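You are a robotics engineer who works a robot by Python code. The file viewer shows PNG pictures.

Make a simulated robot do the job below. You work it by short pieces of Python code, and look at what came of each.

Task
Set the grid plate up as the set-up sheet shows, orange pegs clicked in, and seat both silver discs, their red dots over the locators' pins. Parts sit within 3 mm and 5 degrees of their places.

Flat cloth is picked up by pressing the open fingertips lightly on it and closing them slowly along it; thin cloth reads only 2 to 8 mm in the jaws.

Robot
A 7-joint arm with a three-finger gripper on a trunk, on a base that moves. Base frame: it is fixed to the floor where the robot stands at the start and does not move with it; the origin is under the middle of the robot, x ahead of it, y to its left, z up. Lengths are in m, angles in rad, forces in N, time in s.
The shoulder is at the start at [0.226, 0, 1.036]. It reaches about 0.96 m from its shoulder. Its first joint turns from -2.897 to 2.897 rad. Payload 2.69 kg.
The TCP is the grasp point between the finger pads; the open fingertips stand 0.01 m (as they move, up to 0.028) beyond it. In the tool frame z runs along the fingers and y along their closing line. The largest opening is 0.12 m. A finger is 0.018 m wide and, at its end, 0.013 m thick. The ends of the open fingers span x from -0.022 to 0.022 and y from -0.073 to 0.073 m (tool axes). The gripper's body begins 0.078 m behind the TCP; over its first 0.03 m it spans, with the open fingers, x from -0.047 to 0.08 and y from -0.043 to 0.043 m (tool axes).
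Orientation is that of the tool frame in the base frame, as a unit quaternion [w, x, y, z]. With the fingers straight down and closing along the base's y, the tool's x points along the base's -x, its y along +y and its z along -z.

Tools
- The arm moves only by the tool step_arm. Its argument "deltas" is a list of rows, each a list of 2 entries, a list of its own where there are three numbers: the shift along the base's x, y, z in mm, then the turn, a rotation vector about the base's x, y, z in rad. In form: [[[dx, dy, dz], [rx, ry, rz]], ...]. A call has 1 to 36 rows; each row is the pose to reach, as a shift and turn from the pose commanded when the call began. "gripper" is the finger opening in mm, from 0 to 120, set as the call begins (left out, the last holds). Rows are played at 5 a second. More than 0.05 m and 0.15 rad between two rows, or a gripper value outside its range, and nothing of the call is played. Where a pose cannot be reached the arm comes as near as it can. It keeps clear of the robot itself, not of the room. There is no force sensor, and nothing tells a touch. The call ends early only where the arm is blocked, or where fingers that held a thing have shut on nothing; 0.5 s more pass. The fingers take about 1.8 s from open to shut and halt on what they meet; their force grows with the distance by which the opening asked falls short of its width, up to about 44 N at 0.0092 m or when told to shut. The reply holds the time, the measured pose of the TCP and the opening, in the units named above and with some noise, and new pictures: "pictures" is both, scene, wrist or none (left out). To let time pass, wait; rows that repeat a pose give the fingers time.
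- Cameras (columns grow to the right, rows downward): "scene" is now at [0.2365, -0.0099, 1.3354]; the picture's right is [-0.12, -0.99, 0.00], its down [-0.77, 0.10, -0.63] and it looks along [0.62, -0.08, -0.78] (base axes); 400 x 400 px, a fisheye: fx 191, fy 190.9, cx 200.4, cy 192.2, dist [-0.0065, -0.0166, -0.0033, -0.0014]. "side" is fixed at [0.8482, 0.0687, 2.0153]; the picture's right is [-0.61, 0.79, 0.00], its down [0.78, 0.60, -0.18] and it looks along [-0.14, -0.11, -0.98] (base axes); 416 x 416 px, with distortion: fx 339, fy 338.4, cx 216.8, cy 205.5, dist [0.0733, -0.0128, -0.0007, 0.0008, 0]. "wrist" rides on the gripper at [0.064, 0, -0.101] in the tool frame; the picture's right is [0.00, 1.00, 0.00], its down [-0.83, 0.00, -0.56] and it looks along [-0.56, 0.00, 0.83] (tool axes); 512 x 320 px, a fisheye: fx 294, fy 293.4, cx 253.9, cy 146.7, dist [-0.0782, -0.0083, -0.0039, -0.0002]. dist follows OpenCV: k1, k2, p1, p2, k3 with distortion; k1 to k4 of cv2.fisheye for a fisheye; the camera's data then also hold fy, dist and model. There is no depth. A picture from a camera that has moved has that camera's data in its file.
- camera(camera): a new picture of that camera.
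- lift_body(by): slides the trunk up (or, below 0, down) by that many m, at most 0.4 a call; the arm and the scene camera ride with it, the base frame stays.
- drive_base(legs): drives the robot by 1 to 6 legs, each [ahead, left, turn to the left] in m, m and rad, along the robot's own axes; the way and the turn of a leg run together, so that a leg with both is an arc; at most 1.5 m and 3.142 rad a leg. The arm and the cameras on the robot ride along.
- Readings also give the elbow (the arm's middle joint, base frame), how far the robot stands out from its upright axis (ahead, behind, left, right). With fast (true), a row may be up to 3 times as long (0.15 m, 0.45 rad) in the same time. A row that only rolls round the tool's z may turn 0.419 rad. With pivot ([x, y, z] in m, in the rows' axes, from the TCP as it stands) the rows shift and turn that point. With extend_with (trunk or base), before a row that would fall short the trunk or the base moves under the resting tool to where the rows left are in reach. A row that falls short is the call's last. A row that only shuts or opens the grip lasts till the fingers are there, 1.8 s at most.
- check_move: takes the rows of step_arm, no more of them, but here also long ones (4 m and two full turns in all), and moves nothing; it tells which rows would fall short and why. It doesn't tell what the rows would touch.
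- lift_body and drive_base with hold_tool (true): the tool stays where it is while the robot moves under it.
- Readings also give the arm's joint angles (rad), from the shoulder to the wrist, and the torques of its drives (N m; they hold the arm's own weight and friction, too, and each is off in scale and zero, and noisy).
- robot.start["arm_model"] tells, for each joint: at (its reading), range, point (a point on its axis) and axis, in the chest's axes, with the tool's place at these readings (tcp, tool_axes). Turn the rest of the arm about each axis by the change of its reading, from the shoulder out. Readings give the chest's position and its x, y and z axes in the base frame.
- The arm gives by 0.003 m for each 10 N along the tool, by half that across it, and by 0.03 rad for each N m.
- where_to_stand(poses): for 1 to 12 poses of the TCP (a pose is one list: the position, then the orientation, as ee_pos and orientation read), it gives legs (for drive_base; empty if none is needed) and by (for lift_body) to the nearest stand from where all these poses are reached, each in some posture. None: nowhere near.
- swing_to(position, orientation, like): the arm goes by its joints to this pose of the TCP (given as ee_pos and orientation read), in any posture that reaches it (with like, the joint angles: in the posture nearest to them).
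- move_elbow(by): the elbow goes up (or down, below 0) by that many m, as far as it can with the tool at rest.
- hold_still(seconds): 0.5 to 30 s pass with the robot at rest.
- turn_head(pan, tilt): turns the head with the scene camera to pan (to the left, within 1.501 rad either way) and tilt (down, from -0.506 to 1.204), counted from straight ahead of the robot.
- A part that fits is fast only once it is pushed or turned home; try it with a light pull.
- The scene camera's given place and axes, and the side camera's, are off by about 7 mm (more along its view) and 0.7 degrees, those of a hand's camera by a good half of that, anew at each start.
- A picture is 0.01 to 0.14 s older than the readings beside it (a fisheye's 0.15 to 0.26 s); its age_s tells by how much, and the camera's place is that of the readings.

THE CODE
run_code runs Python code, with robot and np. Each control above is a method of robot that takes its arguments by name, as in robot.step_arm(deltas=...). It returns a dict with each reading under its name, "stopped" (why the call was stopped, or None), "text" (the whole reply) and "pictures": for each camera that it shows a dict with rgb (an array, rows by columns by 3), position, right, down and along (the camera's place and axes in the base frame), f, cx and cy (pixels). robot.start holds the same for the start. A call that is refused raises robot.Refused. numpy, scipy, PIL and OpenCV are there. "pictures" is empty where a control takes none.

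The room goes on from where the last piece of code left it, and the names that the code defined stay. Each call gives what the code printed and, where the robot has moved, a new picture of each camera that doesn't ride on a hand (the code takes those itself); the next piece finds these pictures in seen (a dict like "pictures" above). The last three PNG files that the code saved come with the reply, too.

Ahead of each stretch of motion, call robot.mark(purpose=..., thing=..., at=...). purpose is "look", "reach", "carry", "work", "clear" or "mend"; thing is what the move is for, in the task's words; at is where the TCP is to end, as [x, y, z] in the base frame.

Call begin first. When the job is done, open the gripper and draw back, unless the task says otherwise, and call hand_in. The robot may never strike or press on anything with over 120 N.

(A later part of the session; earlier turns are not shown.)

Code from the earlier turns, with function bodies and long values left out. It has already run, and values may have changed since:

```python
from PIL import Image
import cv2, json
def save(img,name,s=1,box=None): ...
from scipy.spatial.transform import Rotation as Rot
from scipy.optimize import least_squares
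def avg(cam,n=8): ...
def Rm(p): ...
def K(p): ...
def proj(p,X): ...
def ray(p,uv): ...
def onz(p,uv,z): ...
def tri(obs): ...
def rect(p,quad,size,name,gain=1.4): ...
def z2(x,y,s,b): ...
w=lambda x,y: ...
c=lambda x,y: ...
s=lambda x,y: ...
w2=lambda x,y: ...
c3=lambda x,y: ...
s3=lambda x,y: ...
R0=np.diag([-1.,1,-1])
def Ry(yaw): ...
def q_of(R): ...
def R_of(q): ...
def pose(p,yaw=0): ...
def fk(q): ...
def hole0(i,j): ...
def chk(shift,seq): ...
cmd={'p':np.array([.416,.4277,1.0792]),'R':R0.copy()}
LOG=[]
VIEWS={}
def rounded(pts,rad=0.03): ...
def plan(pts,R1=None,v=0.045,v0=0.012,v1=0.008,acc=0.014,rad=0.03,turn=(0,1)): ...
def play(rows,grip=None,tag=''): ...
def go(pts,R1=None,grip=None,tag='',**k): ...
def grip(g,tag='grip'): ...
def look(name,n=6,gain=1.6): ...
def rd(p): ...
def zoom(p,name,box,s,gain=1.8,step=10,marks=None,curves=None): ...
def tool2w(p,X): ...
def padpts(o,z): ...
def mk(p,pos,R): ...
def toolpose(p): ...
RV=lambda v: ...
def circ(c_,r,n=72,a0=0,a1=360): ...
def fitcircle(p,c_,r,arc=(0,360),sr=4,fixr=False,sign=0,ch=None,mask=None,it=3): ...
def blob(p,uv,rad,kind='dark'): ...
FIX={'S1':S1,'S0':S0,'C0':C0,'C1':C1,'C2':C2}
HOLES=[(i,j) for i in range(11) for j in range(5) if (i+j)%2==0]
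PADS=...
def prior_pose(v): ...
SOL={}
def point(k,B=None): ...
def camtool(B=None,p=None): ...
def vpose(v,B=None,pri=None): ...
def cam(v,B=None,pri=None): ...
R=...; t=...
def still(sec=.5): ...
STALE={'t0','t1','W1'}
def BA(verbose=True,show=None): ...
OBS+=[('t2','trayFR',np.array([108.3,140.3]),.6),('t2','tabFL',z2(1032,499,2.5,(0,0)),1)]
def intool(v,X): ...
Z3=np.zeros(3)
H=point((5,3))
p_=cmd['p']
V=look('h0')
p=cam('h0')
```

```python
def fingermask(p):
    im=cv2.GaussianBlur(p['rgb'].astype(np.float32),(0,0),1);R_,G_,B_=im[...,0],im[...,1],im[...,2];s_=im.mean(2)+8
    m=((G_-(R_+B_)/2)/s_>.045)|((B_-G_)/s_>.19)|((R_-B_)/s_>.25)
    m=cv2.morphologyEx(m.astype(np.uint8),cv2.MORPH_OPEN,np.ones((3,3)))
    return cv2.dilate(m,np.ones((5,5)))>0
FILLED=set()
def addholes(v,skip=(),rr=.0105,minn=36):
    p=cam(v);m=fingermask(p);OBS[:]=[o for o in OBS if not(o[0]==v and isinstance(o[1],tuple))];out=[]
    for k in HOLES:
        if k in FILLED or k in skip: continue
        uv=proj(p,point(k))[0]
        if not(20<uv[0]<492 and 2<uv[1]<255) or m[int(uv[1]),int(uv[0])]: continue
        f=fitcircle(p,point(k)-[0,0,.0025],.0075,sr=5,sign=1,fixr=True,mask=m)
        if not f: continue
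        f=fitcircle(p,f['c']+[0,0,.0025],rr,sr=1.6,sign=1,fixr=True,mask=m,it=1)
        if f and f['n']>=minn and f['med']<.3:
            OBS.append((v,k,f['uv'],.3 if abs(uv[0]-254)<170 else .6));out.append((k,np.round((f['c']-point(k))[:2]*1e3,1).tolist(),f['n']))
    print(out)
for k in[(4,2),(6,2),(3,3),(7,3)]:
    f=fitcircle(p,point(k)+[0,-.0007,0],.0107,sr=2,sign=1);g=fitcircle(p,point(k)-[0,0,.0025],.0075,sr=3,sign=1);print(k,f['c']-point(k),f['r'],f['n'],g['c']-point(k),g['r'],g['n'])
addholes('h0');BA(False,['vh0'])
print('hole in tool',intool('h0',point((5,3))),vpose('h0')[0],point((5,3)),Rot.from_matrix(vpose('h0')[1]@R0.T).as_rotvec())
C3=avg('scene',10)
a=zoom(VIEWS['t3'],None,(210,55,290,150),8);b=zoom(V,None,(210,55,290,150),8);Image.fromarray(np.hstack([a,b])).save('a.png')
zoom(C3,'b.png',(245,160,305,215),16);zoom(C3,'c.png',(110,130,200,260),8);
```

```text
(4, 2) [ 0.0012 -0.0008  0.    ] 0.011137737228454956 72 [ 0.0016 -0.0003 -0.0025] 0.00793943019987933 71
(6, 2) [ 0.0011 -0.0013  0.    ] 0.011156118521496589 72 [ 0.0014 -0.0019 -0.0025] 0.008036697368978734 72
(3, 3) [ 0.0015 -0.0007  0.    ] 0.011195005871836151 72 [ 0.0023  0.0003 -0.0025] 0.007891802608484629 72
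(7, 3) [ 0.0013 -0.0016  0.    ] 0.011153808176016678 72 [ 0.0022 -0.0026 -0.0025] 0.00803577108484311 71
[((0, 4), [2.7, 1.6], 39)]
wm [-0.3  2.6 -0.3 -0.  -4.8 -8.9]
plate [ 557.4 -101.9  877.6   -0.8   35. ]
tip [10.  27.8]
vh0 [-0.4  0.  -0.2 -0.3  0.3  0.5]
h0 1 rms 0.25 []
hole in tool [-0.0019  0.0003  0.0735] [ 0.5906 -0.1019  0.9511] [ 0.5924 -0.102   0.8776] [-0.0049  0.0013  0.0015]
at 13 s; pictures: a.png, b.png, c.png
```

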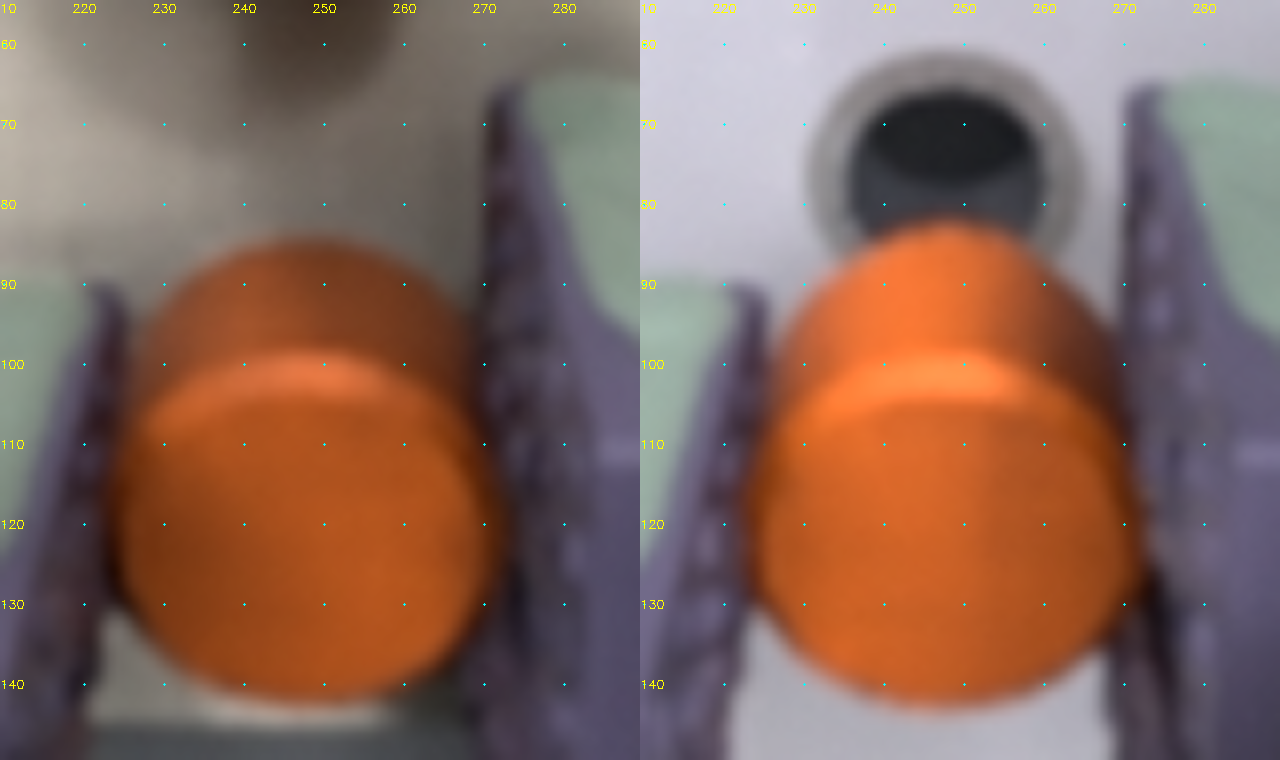

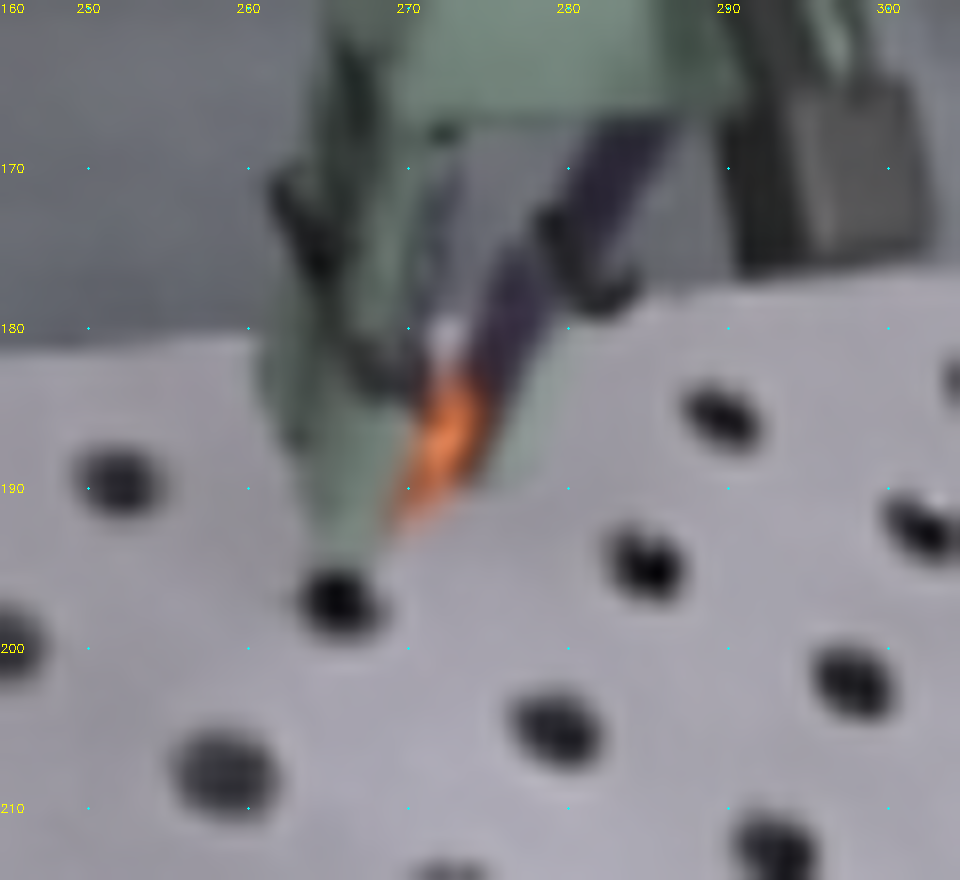

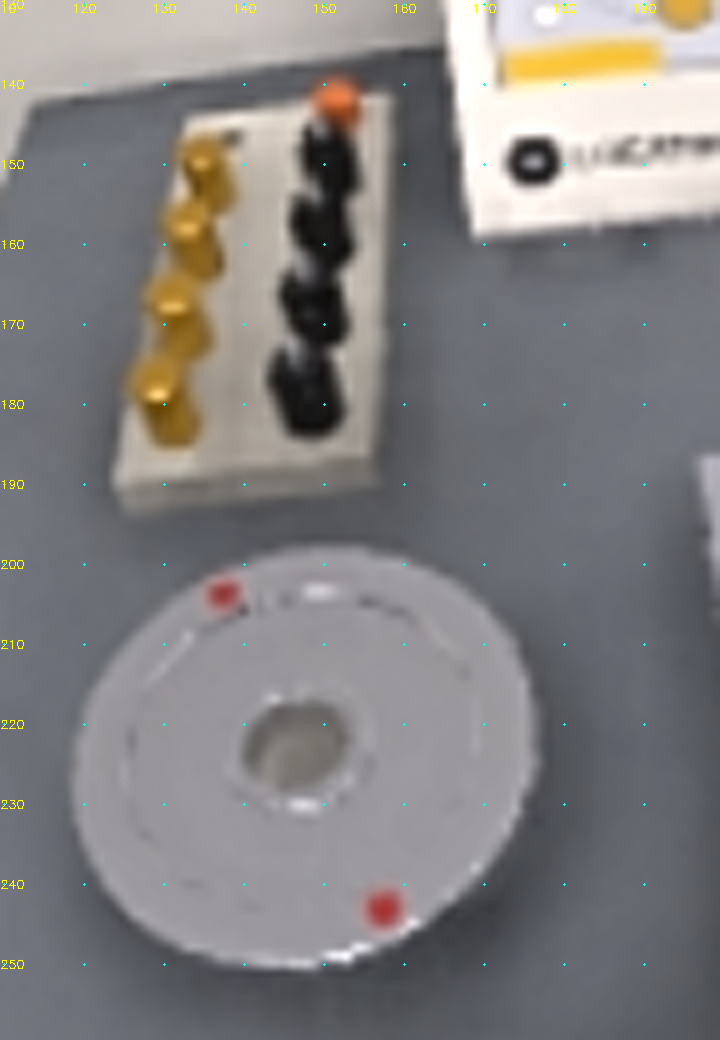

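```python
def addholes(v,skip=(),rr=.0111,minn=36,quiet=False):
    p=cam(v);m=fingermask(p);OBS[:]=[o for o in OBS if not(o[0]==v and isinstance(o[1],tuple))];out=[]
    for k in HOLES:
        if k in FILLED or k in skip: continue
        uv=proj(p,point(k))[0]
        if not(20<uv[0]<492 and 2<uv[1]<255) or m[int(uv[1]),int(uv[0])]&False: continue
        g=fitcircle(p,point(k),.0079,sr=4,sign=1,fixr=True,mask=m)
        if not g or g['n']<minn: continue
        f=fitcircle(p,g['c'],rr,sr=1.6,sign=1,fixr=True,mask=m,it=1)
        if f and f['n']>=minn and f['med']<.35 and np.linalg.norm(f['c']-g['c'])<.0008:
            OBS.append((v,k,(f['uv']+g['uv'])/2,.3 if abs(uv[0]-254)<170 else .6));out.append((k,np.round((f['c']-point(k))[:2]*1e3,1).tolist(),np.round((f['c']-g['c'])[:2]*1e3,1).tolist(),f['n']))
    print([o[0] for o in out] if quiet else out)
addholes('h0');BA(False,['vh0','porR','ppil3'])
print('hole in tool',intool('h0',point((5,3))),vpose('h0')[0],point((5,3)),Rot.from_matrix(vpose('h0')[1]@R0.T).as_rotvec())
for v in('t3','h0'):
    ct=camtool(p=VIEWS[v])
    for z,r_,arc in((.0335,.012,(-60,60)),(.016,.0115,(120,240)),(.0145,.01,(-60,60))):
        f=fitcircle(ct,[0,0,z],r_,arc,fixr=True,sr=3);print(v,z,f['c'],f['n'],f['med'])
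ct=camtool(p=V)
zoom(V,'a.png',(210,55,290,150),10,curves=[proj(ct,circ([0,0,z],r_)) for z,r_ in((.0335,.012),(.016,.012),(.050,.0075))]);
p=mk(C3,*(lambda d:(C3['position']+d[:3],RV(d[3:])@Rm(C3)))(SOL['C']/1e3));t,R=vpose('h0')
zoom(C3,'b.png',(245,160,305,215),16,marks=proj(p,[t+R@[0,0,z] for z in(.014,.034,.044,.054)]+[point((5,3))]));
```

```text
[((0, 2), [-0.3, -1.2], [-0.0, 0.4], 53), ((1, 3), [-0.4, -1.4], [0.2, 0.1], 67), ((2, 2), [-0.2, -1.2], [0.1, -0.1], 72), ((2, 4), [-0.4, -1.3], [0.1, 0.2], 59), ((3, 3), [-0.4, -1.2], [0.0, 0.0], 72), ((4, 2), [-0.3, -1.0], [0.1, -0.1], 72), ((5, 3), [-0.4, -1.1], [-0.0, -0.0], 48), ((6, 2), [-0.3, -1.0], [0.1, -0.0], 72), ((7, 3), [-0.4, -1.1], [0.0, -0.1], 72), ((8, 2), [-0.3, -1.2], [0.2, -0.1], 72), ((8, 4), [-0.2, -1.4], [0.4, -0.3], 62), ((9, 3), [-0.2, -1.6], [0.0, -0.3], 48)]
wm [-0.2  2.4 -0.3 -1.5 -5.  -9. ]
plate [ 557.1 -102.4  877.4   -1.5   35. ]
tip [10.  27.8]
vh0 [-0.3  0.4 -0.3  0.7  0.1  0.7]
porR [905.7 257.6 896.9]
ppil3 [856.3 317.7 910.9]
h0 12 rms 0.09 []
hole in tool [-0.0015 -0.0006  0.0737] [ 0.5907 -0.1015  0.9511] [ 0.5921 -0.1025  0.8774] [-0.004   0.0011  0.0017]
Traceback (most recent call last):
  File "code21", line 19, in <module>
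    f=fitcircle(ct,[0,0,z],r_,arc,fixr=True,sr=3);print(v,z,f['c'],f['n'],f['med'])
                                                            ~^^^^^
TypeError: 'NoneType' object is not subscriptable
at 13 s; pictures: none, as the robot has not moved
```

```python
for v in('t3','h0'):
    ct=camtool(p=VIEWS[v])
    for z,r_,arc in((.0335,.011,(-60,60)),(.0335,.012,(-60,60)),(.016,.0115,(120,240))):
        f=fitcircle(ct,[-.0008,0,z],r_,arc,fixr=True,sr=5,sign=-1,ch=[1,0,-1]);print(v,z,r_,f and (f['c'],f['n'],f['med']))
for v,k,arc in(('t2','orL',(100,260)),('t2','orR',(60,210)),('t3','orR',(60,210))):
    p=cam(v);f=fitcircle(p,[*point(k)[:2],.877],.011,arc,sr=5,sign=-1,ch=[1,0,-1]);print(v,k,f and (f['c'],f['r'],f['n'],f['med']))
ct=camtool(p=V)
zoom(V,'a.png',(210,55,290,150),10,curves=[proj(ct,circ([0,0,z],r_)) for z,r_ in((.0335,.011),(.016,.011),(.050,.0075))]);
p=mk(C3,*(lambda d:(C3['position']+d[:3],RV(d[3:])@Rm(C3)))(SOL['C']/1e3));t,R=vpose('h0')
zoom(C3,'b.png',(245,160,305,215),16,marks=proj(p,[t+R@[0,0,z] for z in(.014,.034,.044,.054)]+[point((5,3))]));
```

```text
t3 0.0335 0.011 (array([-0.0014,  0.0002,  0.0335]), 72, 0.1076256607096424)
t3 0.0335 0.012 (array([-0.0026,  0.0003,  0.0335]), 70, 0.11008119439374461)
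t3 0.016 0.0115 (array([-0.0017,  0.0003,  0.016 ]), 66, 0.11834506433074929)
h0 0.0335 0.011 (array([-0.0006,  0.001 ,  0.0335]), 47, 0.29580929809150747)
h0 0.0335 0.012 (array([-0.0015,  0.0015,  0.0335]), 42, 0.29327774434074216)
h0 0.016 0.0115 (array([-0.0018,  0.0001,  0.016 ]), 68, 0.13090114488745472)
t2 orL (array([0.9071, 0.3175, 0.877 ]), np.float64(0.011371703550459309), 72, 0.0971081363592324)
t2 orR (array([0.907 , 0.2562, 0.877 ]), np.float64(0.011309885875163761), 72, 0.09781827579523082)
t3 orR (array([0.9071, 0.2575, 0.877 ]), np.float64(0.011120096820676616), 72, 0.09942613206732803)
at 13 s; pictures: a.png, b.png
```

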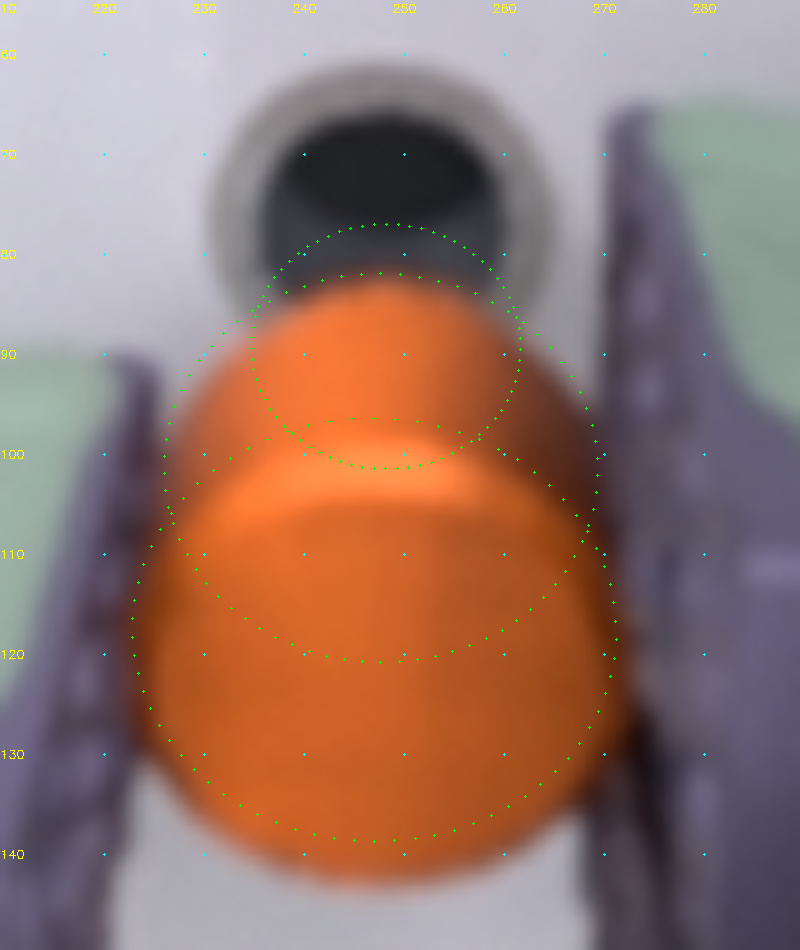

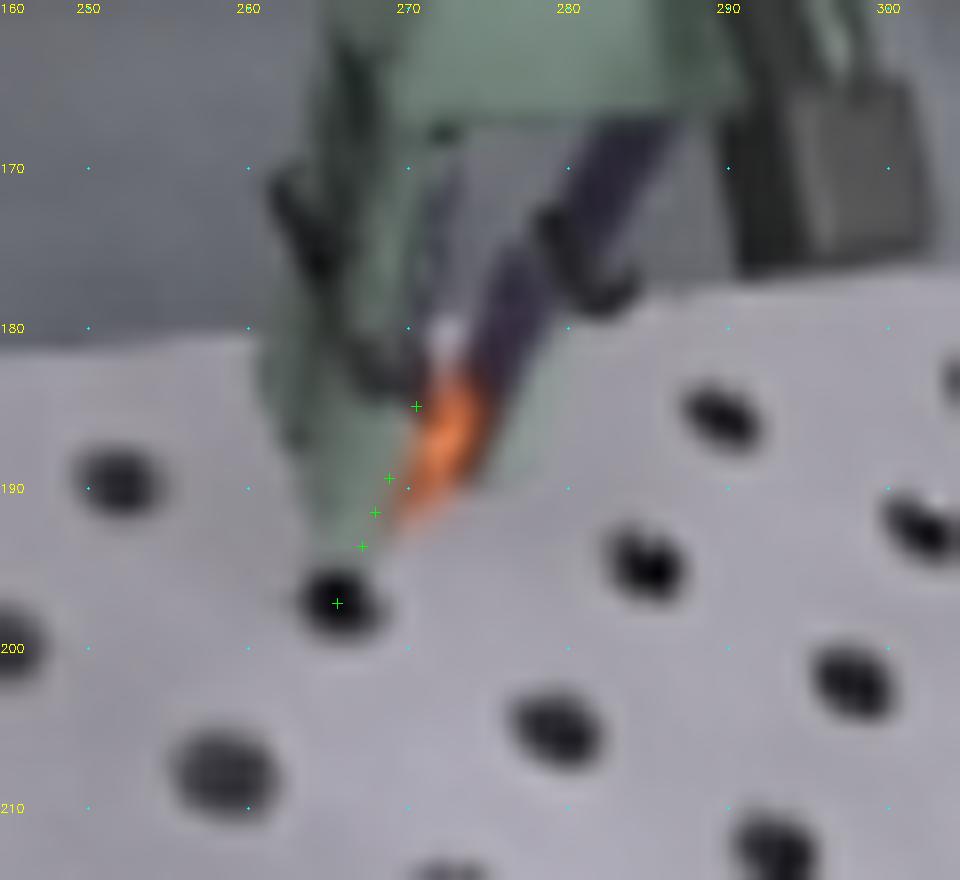

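```python
def pnp(v,show=True):
    os=[o for o in OBS if o[0]==v];X=np.array([point(o[1]) for o in os]);uv=np.array([o[2] for o in os]);sg=np.array([o[3] for o in os])[:,None];pri=prior_pose(v)
    def f(x):
        B=dict(SOL);B['v'+v]=x;return np.r_[((proj(cam(v,B,pri),X)-uv)/sg).ravel(),x/[3,3,3,4,4,4]]
    so=least_squares(f,np.zeros(6),loss='soft_l1',f_scale=2);SOL['v'+v]=so.x;t,R=vpose(v)
    if show: print(v,'n',len(os),'rms',np.round(np.sqrt(np.mean((proj(cam(v),X)-uv)**2)),2),'pose',t,'-cmd',np.round((t-VIEWS[v]['cp'])*1e3,1),'rot',Rot.from_matrix(R@VIEWS[v]['cR'].T).as_rotvec(),'vs readings',np.round(so.x,1))
    return t,R
go([cmd['p']+[0,-.001,-.023]],tag='near hole',v=.015)
still();V=look('h1');addholes('h1',quiet=True);t,R=pnp('h1')
tip=np.array([-.0015,.0002,.046]);print('tip-hole',t+R@tip-point((5,3)))
```

```text
[8] near hole t=14.3 n=2 cmd=[ 0.5904 -0.1028  0.928 ] err_mm=[ 0.3 -1.   1.8] rot=[-0.004  0.    -0.002] open=0.0224 stop=None
    q [1.719, 1.754, -1.325, 2.063, 1.847, -1.698, 0.382] tau [-0.52, 14.9, 9.95, -1.18, -0.02, -0.03, 0.04] elb [0.2506, -0.2049, 1.1065] chest [0.1666, 0.1505, 1.0365]
still 14.8 [0.5906, -0.104, 0.9299] 0.0224 [-0.92, 15.2, 9.56, -1.73, 0.03, 0.0, 0.01]
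[(1, 1), (1, 3), (2, 2), (2, 4), (3, 3), (4, 2), (6, 2), (7, 3), (8, 2), (8, 4), (9, 3)]
h1 n 11 rms 0.06 pose [ 0.5902 -0.1031  0.9288] -cmd [-0.2 -0.3  0.8] rot [-0.0025  0.      0.0017] vs readings [-0.   0.2  0.   2.   0.1  0.4]
tip-hole [-0.0004 -0.0006  0.0054]
at 15 s; pictures: scene, side, h1.png
```

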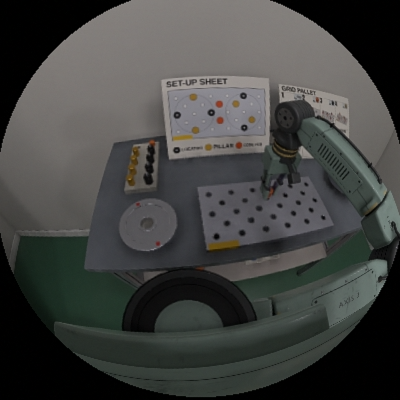

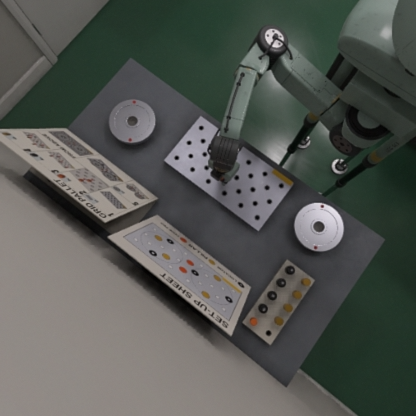

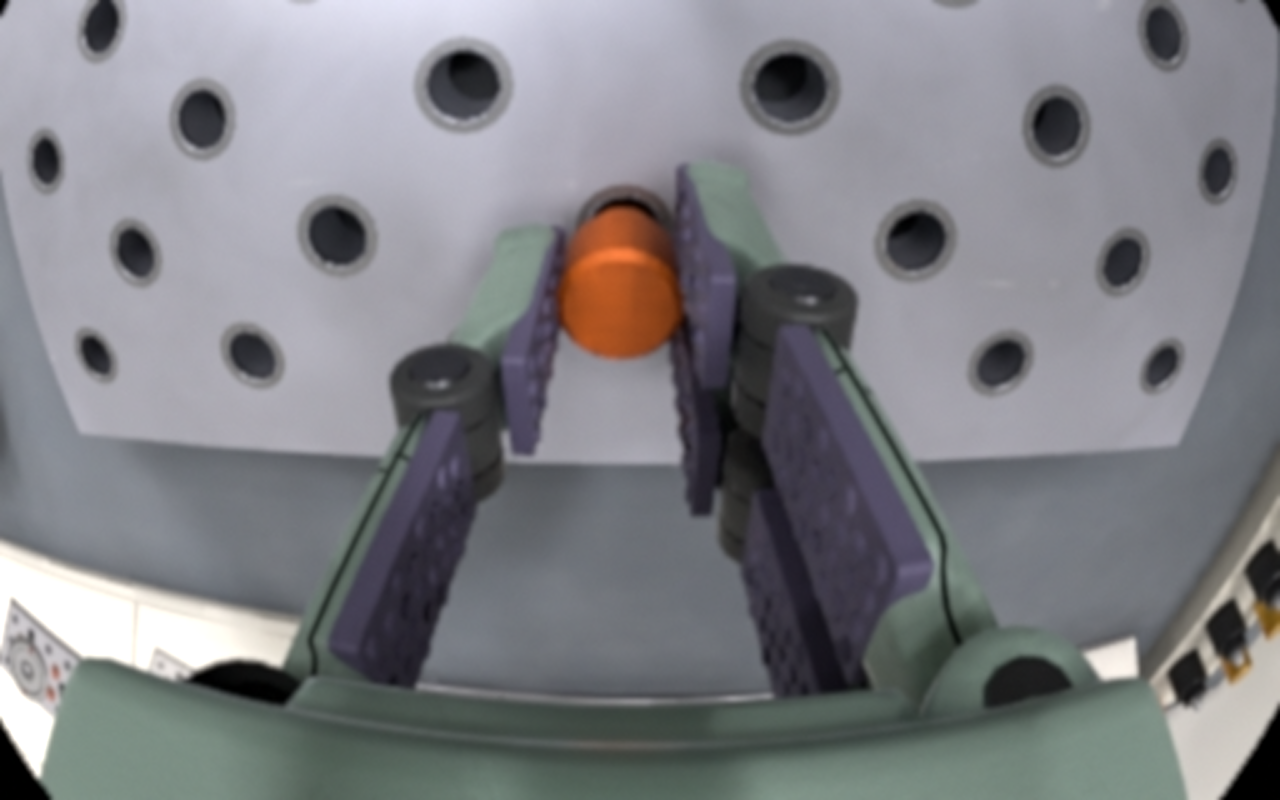

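```python
def line(p1,n): return [(cmd['p']+(np.array(p1)-cmd['p'])*(k+1)/n,Z3) for k in range(n)]
def jac(q):
    q=np.array(q,float);t0,R_,_=fk(q);J=[]
    for i in range(7):
        d=np.zeros(7);d[i]=1e-5;t1,R1,_=fk(q+d);J.append(np.r_[(t1-t0)/1e-5,Rot.from_matrix(R1@R_.T).as_rotvec()/1e-5])
    return np.array(J)
def force(i,ref):
    i=np.atleast_1d(i)
    dt=np.mean([LOG[k]['r']['joint torques'] for k in i],0)-np.mean([LOG[k]['r']['joint torques'] for k in ref],0);J=jac(LOG[i[0]]['r']['joint angles'])[:,:3]
    wt=np.array([1,1,1,1,2,2,0])
    return np.round(-np.linalg.lstsq(J*wt[:,None],dt*wt,rcond=None)[0],1)
def orange_top(v):
    f=fitcircle(camtool(p=VIEWS[v]),[-.001,0,.016],.0115,(120,240),fixr=True,sr=7,sign=-1,ch=[1,0,-1]);return f and np.round(f['c']*1e3,1)
robot.mark(purpose='work',thing='orange peg',at=[.5907,-.1024,.911])
ref=[len(LOG)-2,len(LOG)-1]
play(line([.5907,-.1024,.9245],1)+[(np.array([.5907,-.1024,z]),Z3) for z in(.920,.916,.912,.909,.907)],tag='insert')
still();V=look('h2');addholes('h2',quiet=True);t,R=pnp('h2')
print('tip-hole',t+R@tip-point((5,3)),'F',force([-1,-2],ref),orange_top('h1'),orange_top('h2'))
```

```text
[10] insert t=16.4 n=6 cmd=[ 0.5907 -0.1024  0.907 ] err_mm=[ 0.9 -0.4  4.5] rot=[-0.004 -0.004  0.   ] open=0.0224 stop=None
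    q [1.721, 1.737, -1.363, 2.079, 1.813, -1.669, 0.387] tau [0.3, 13.17, 6.96, -0.56, 0.04, -0.12, 0.01] elb [0.2487, -0.2038, 1.1019] chest [0.1663, 0.1507, 1.0372]
still 16.9 [0.5919, -0.1029, 0.9109] 0.0224 [-0.22, 13.53, 6.66, 0.25, 0.43, -0.58, 0.0]
[(1, 1), (1, 3), (2, 2), (2, 4), (3, 3), (4, 2), (6, 2), (7, 3), (8, 2), (8, 4), (9, 3)]
h2 n 11 rms 0.06 pose [ 0.5912 -0.1027  0.911 ] -cmd [ 0.5 -0.3  4. ] rot [-0.0033 -0.0048  0.0015] vs readings [-0.1 -0.   0.1  1.6  0.1 -0.8]
tip-hole [ 0.0008 -0.0002 -0.0124] F [ 2.1 -0.3  7.8] [-1.8  0.2 16. ] [-1.8  0.2 16. ]
at 17 s; pictures: scene, side, h2.png
```

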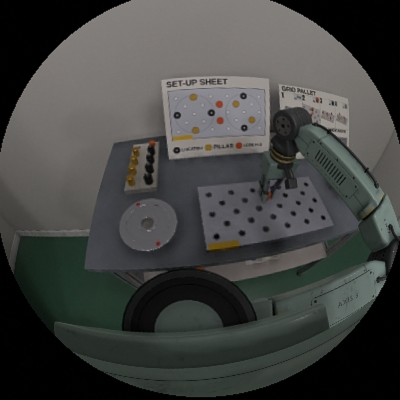

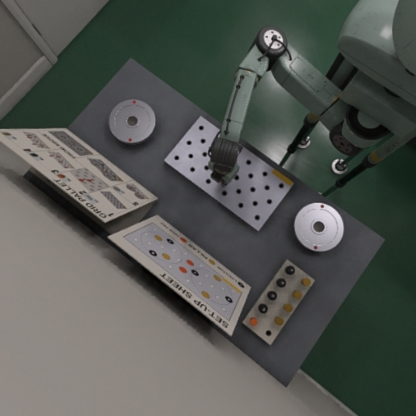

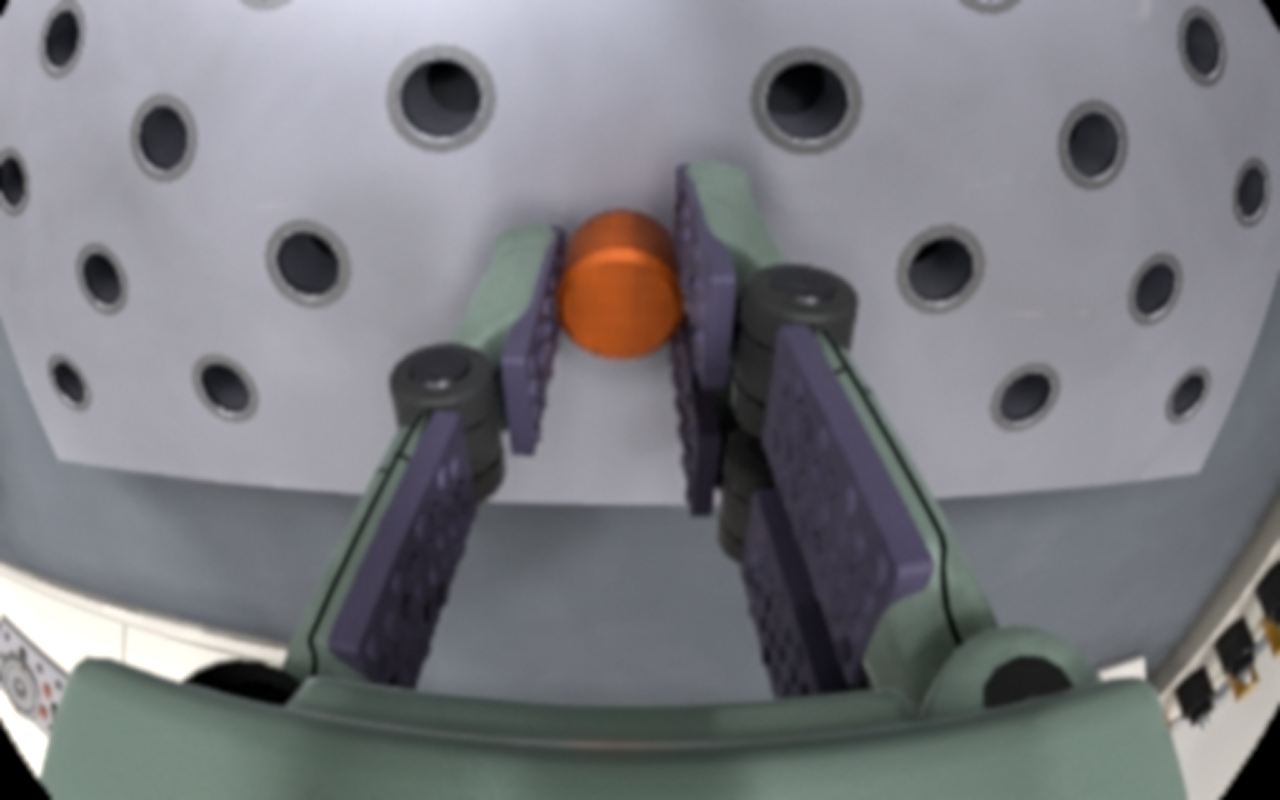

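```python
def zs(*z): return [(np.array([cmd['p'][0],cmd['p'][1],x]),Z3) for x in z]
play(zs(.904,.902,.9005),tag='press')
still();V=look('h3');addholes('h3',quiet=True);t,R=pnp('h3')
print('tip-hole',t+R@tip-point((5,3)),'F',force([-1,-2],ref),orange_top('h3'))
```

```text
[12] press t=17.6 n=3 cmd=[ 0.5907 -0.1024  0.9005] err_mm=[1.7 0.5 9. ] rot=[-0.008 -0.008  0.   ] open=0.0224 stop=None
    q [1.721, 1.731, -1.367, 2.084, 1.805, -1.663, 0.389] tau [-0.06, 10.56, 1.92, 1.62, 0.23, -0.33, 0.0] elb [0.2468, -0.2041, 1.1039] chest [0.1667, 0.1505, 1.0368]
still 18.1 [0.5924, -0.1019, 0.9095] 0.0224 [-0.37, 11.34, 2.12, 0.61, 0.35, -0.46, 0.03]
[(1, 1), (1, 3), (2, 2), (2, 4), (3, 3), (4, 2), (6, 2), (7, 3), (8, 2), (8, 4), (9, 1), (9, 3)]
h3 n 12 rms 0.07 pose [ 0.5912 -0.1027  0.9094] -cmd [ 0.5 -0.3  8.9] rot [-0.0048 -0.0067  0.0012] vs readings [-0.7 -0.6 -0.4  1.   0.3  0. ]
tip-hole [ 0.0008 -0.0002 -0.014 ] F [ 2.2 -0.6 20.8] [-1.9  0.2 16. ]
at 18 s; pictures: scene, side, h3.png
```

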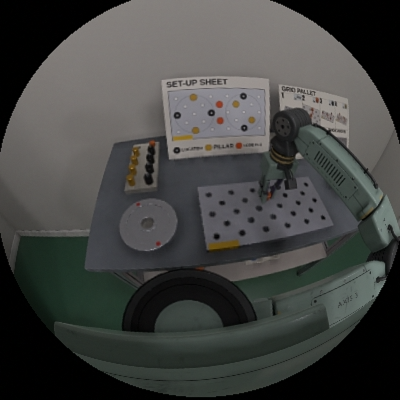

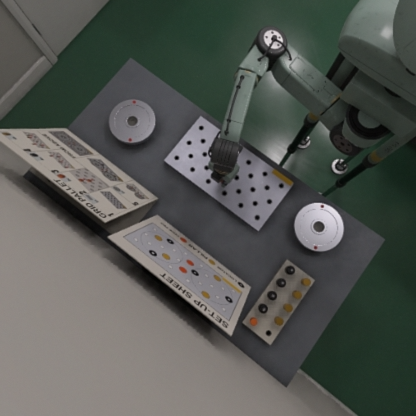

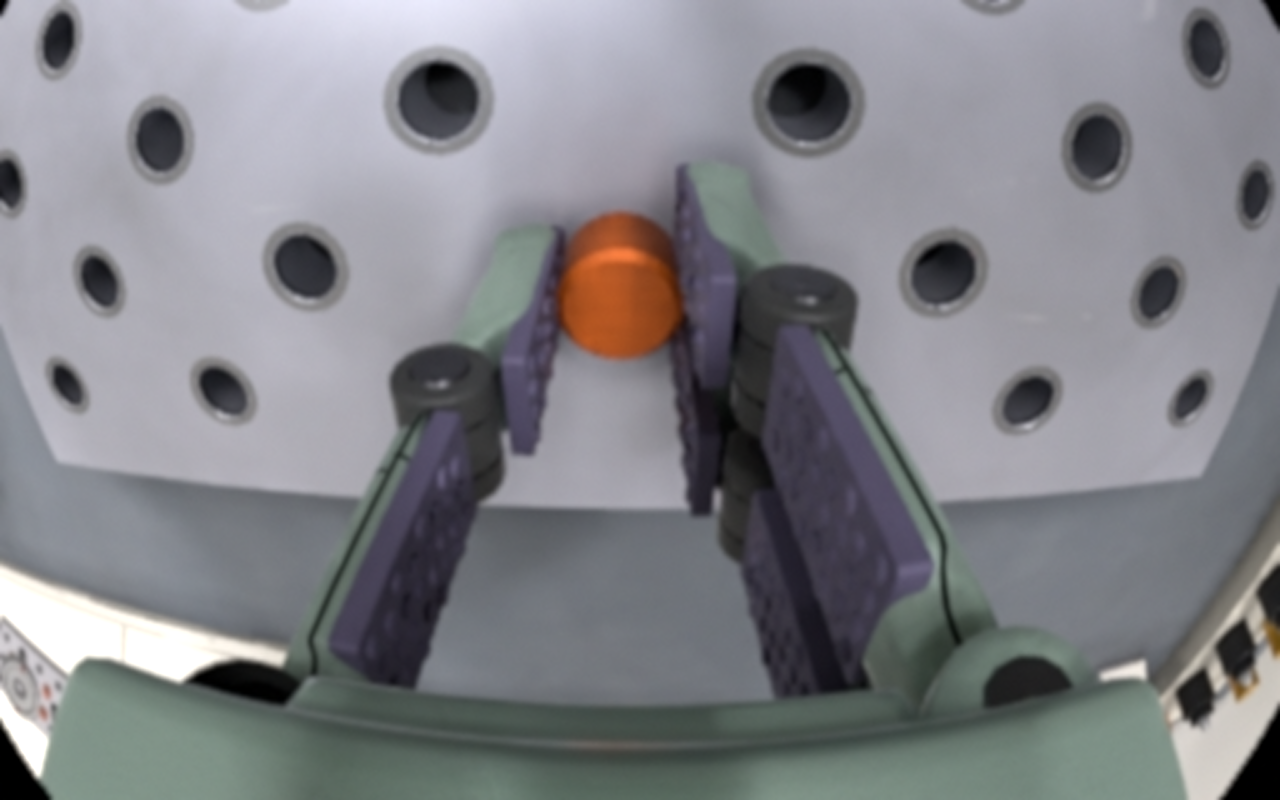

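```python
play(zs(.906,.910,.9125),tag='pull')
still();V=look('h4');addholes('h4',quiet=True);t,R=pnp('h4')
print('tip-hole',t+R@tip-point((5,3)),'F',force([-1,-2],ref),orange_top('h4'))
```

```text
[14] pull t=18.9 n=3 cmd=[ 0.5907 -0.1024  0.9125] err_mm=[ 1.8  0.4 -2.9] rot=[-0.002 -0.002 -0.004] open=0.0224 stop=None
    q [1.721, 1.731, -1.361, 2.082, 1.81, -1.67, 0.389] tau [-1.06, 17.34, 11.86, -0.61, 0.94, -0.65, 0.03] elb [0.2482, -0.2045, 1.1001] chest [0.1665, 0.1496, 1.0364]
still 19.4 [0.5925, -0.1019, 0.9096] 0.0224 [-0.88, 16.54, 11.61, -0.72, 1.06, -0.54, -0.01]
[(1, 1), (1, 3), (2, 2), (2, 4), (3, 3), (4, 2), (6, 2), (7, 3), (8, 2), (8, 4), (9, 3)]
h4 n 11 rms 0.05 pose [ 0.5913 -0.1027  0.9096] -cmd [ 0.6 -0.3 -2.9] rot [-0.0046 -0.0019  0.0009] vs readings [-0.4 -0.6  0.6  0.4 -0.2  2.1]
tip-hole [ 0.0008 -0.0002 -0.0139] F [ 3.9 -3.  -8. ] [-1.9  0.2 16. ]
at 19 s; pictures: scene, side, h4.png
```

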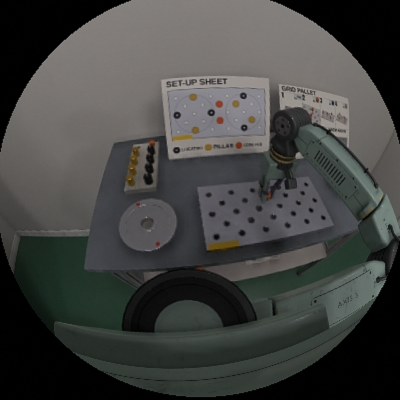

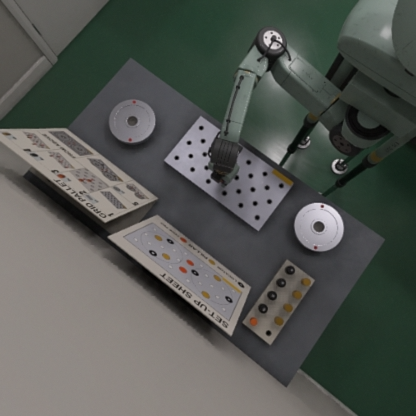

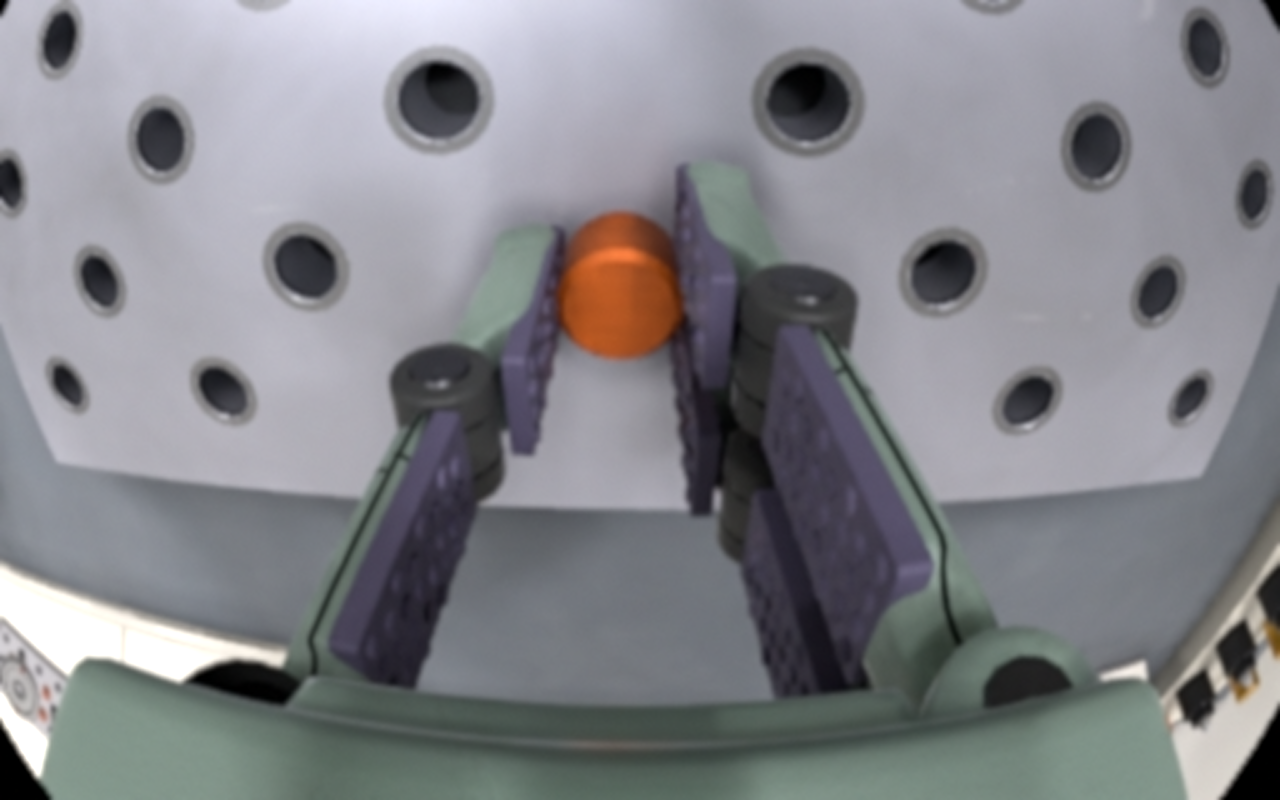

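```python
FILLED.add((5,3))
robot.mark(purpose='clear',thing='orange peg',at=[.5907,-.1024,.95])
grip(42,'release')
T=np.array([.9062,.2573,.9105])
robot.mark(purpose='reach',thing='second orange peg',at=T.tolist())
p_=cmd['p']
go([[p_[0],p_[1],.965],[.79,.245,.972],[T[0]-.001,T[1],.972],[T[0]-.001,T[1],.935]],tag='to orange R',rad=.04)
still();V=look('t4');p=cam('t4');print(vpose('t4')[0])
f=fitcircle(p,[T[0],T[1],.878],.0112,(100,260),sr=6,sign=-1,ch=[1,0,-1]);print(f['c'],f['r'],f['n'])
f=fitcircle(p,[T[0],T[1],.896],.0112,(-80,80),sr=6,sign=-1,ch=[1,0,-1]);print(f['c'],f['r'],f['n'])
f=fitcircle(p,[T[0],T[1]+.06,.878],.008,sr=6,sign=1);print(f['c'],f['r'],f['n'])
```

```text
[16] release t=20.2 n=1 cmd=[ 0.5907 -0.1024  0.9125] err_mm=[-0.8  0.7  1.3] rot=[ 0.002 -0.002 -0.002] open=0.0415 stop=None
    q [1.724, 1.731, -1.354, 2.079, 1.817, -1.674, 0.386] tau [-1.03, 15.55, 9.4, -1.54, 0.17, -0.01, 0.01] elb [0.2442, -0.206, 1.1019] chest [0.1661, 0.1503, 1.0367]
[17] to orange R t=23.6 n=15 cmd=[0.9052 0.2573 0.935 ] err_mm=[ 2.9  1.1 -0.2] rot=[ 0.     0.    -0.002] open=0.0415 stop=None
    q [0.351, 1.815, -1.592, 1.014, 1.791, -1.681, 0.674] tau [-0.54, 24.98, 8.76, -1.12, 0.02, 0.11, 0.06] elb [0.6073, 0.0635, 1.1183] chest [0.1662, 0.1502, 1.0365]
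still 24.1 [0.908, 0.2584, 0.9352] 0.0415 [-0.65, 24.54, 8.75, -1.07, 0.07, 0.01, 0.04]
[0.9076 0.2581 0.9353]
[0.9062 0.2583 0.878 ] 0.01113115166400889 67
[0.9056 0.2583 0.896 ] 0.011294447679570115 72
[0.9058 0.318  0.878 ] 0.008776252419908284 72
at 24 s; pictures: scene, side, t4.png
```

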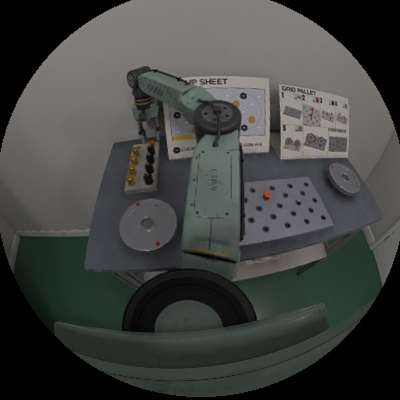

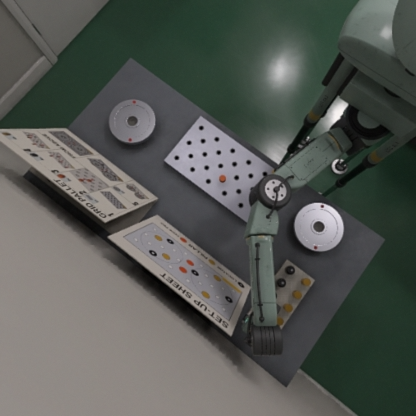

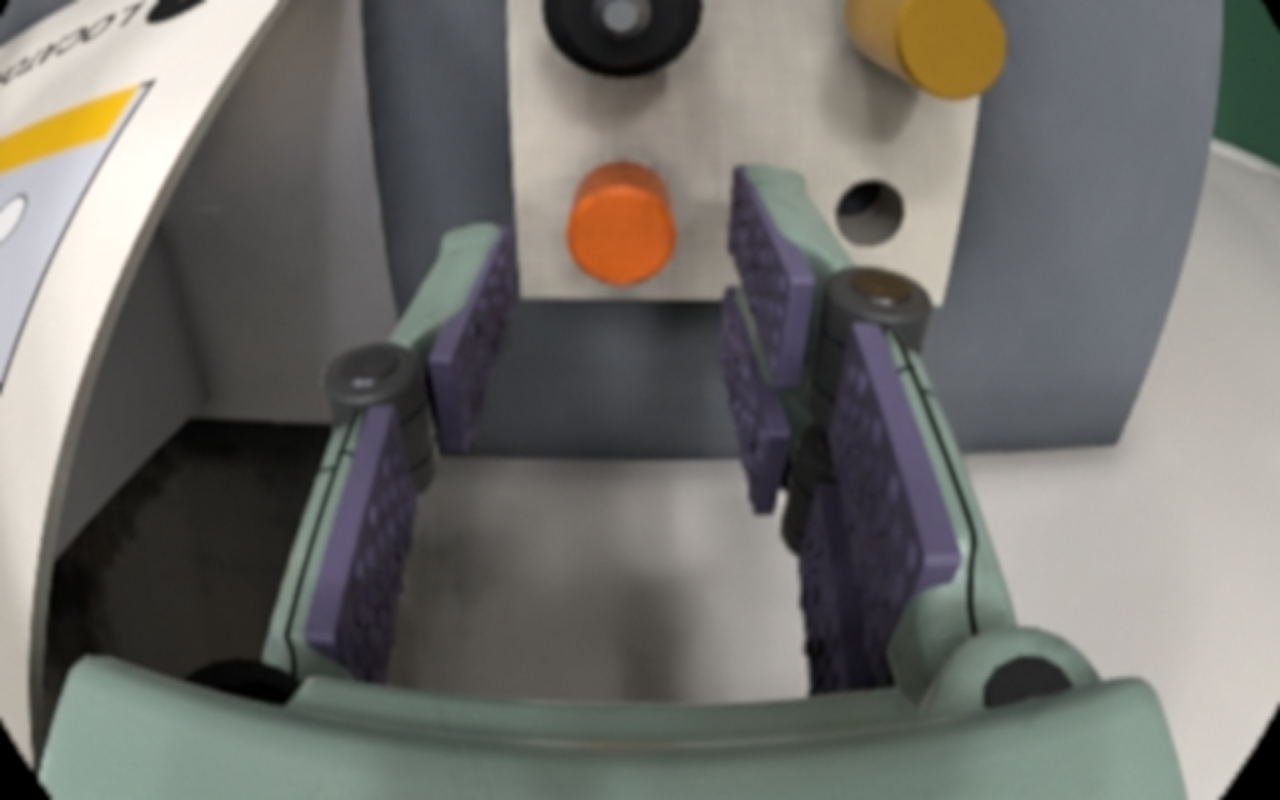

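```python
go([[cmd['p'][0]-.0015,cmd['p'][1]+.0002,.9097]],tag='down',v=.015)
grip(0);V=look('t5');print(orange_top('t5'))
assert .020<LOG[-1]['r']['opening']<.025
H=point((5,1));print(H)
robot.mark(purpose='carry',thing='second orange peg',at=[float(H[0]),float(H[1]),.91])
p_=cmd['p']
go([[p_[0],p_[1],.99],[.78,.24,.99],[H[0]+.015,H[1]+.02,.975],[H[0]-.001,H[1],.931]],tag='carry orange 2',v0=.006,rad=.035)
still();V=look('h5');addholes('h5',quiet=True);t,R=pnp('h5');ot=orange_top('h5');print(ot)
tip=np.array([ot[0]/1e3+.001,ot[1]/1e3+.0001,.046]);print('tip-hole',t+R@tip-H)
```

```text
[19] down t=24.9 n=2 cmd=[0.9037 0.2575 0.9097] err_mm=[ 2.2 -1.1  0.9] rot=[ 0.     0.    -0.002] open=0.0415 stop=None
    q [0.374, 1.78, -1.595, 1.066, 1.765, -1.648, 0.698] tau [-0.23, 24.22, 9.23, -0.54, 0.03, 0.13, 0.01] elb [0.6049, 0.0498, 1.109] chest [0.1663, 0.1502, 1.0365]
[20] grip t=26.1 n=1 cmd=[0.9037 0.2575 0.9097] err_mm=[ 2.  -1.2  0.8] rot=[ 0.     0.    -0.002] open=0.0222 stop=None
    q [0.375, 1.78, -1.595, 1.068, 1.765, -1.648, 0.698] tau [-0.83, 24.75, 8.83, -1.14, 0.09, 0.07, 0.08] elb [0.6049, 0.0498, 1.109] chest [0.1662, 0.1503, 1.0365]
[-2.3  0.4 16. ]
[ 0.5221 -0.1024  0.8774]
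[21] carry orange 2 t=29.9 n=17 cmd=[ 0.5211 -0.1024  0.931 ] err_mm=[-0.1  0.1 -1.3] rot=[ 0.002 -0.002 -0.002] open=0.0222 stop=None
    q [1.923, 1.738, -1.265, 2.225, 1.892, -1.702, 0.349] tau [-0.86, 14.94, 9.36, -2.0, 0.1, 0.1, 0.09] elb [0.1777, -0.1931, 1.1063] chest [0.1662, 0.1502, 1.0369]
still 30.4 [0.5213, -0.1019, 0.9301] 0.0222 [-1.3, 14.22, 8.64, -1.98, 0.14, 0.03, 0.05]
[(1, 1), (2, 0), (2, 2), (3, 1), (4, 0), (6, 0), (7, 1), (8, 0), (8, 2), (9, 1)]
h5 n 10 rms 0.05 pose [ 0.5214 -0.103   0.9307] -cmd [ 0.3 -0.6 -0.3] rot [ 0.0013 -0.0011  0.    ] vs readings [-0.  -1.1  0.1  1.1 -0.6  0.2]
[-2.4  0.3 16. ]
tip-hole [ 0.0007 -0.0001  0.0073]
at 30 s; pictures: scene, side, t5.png, h5.png
```

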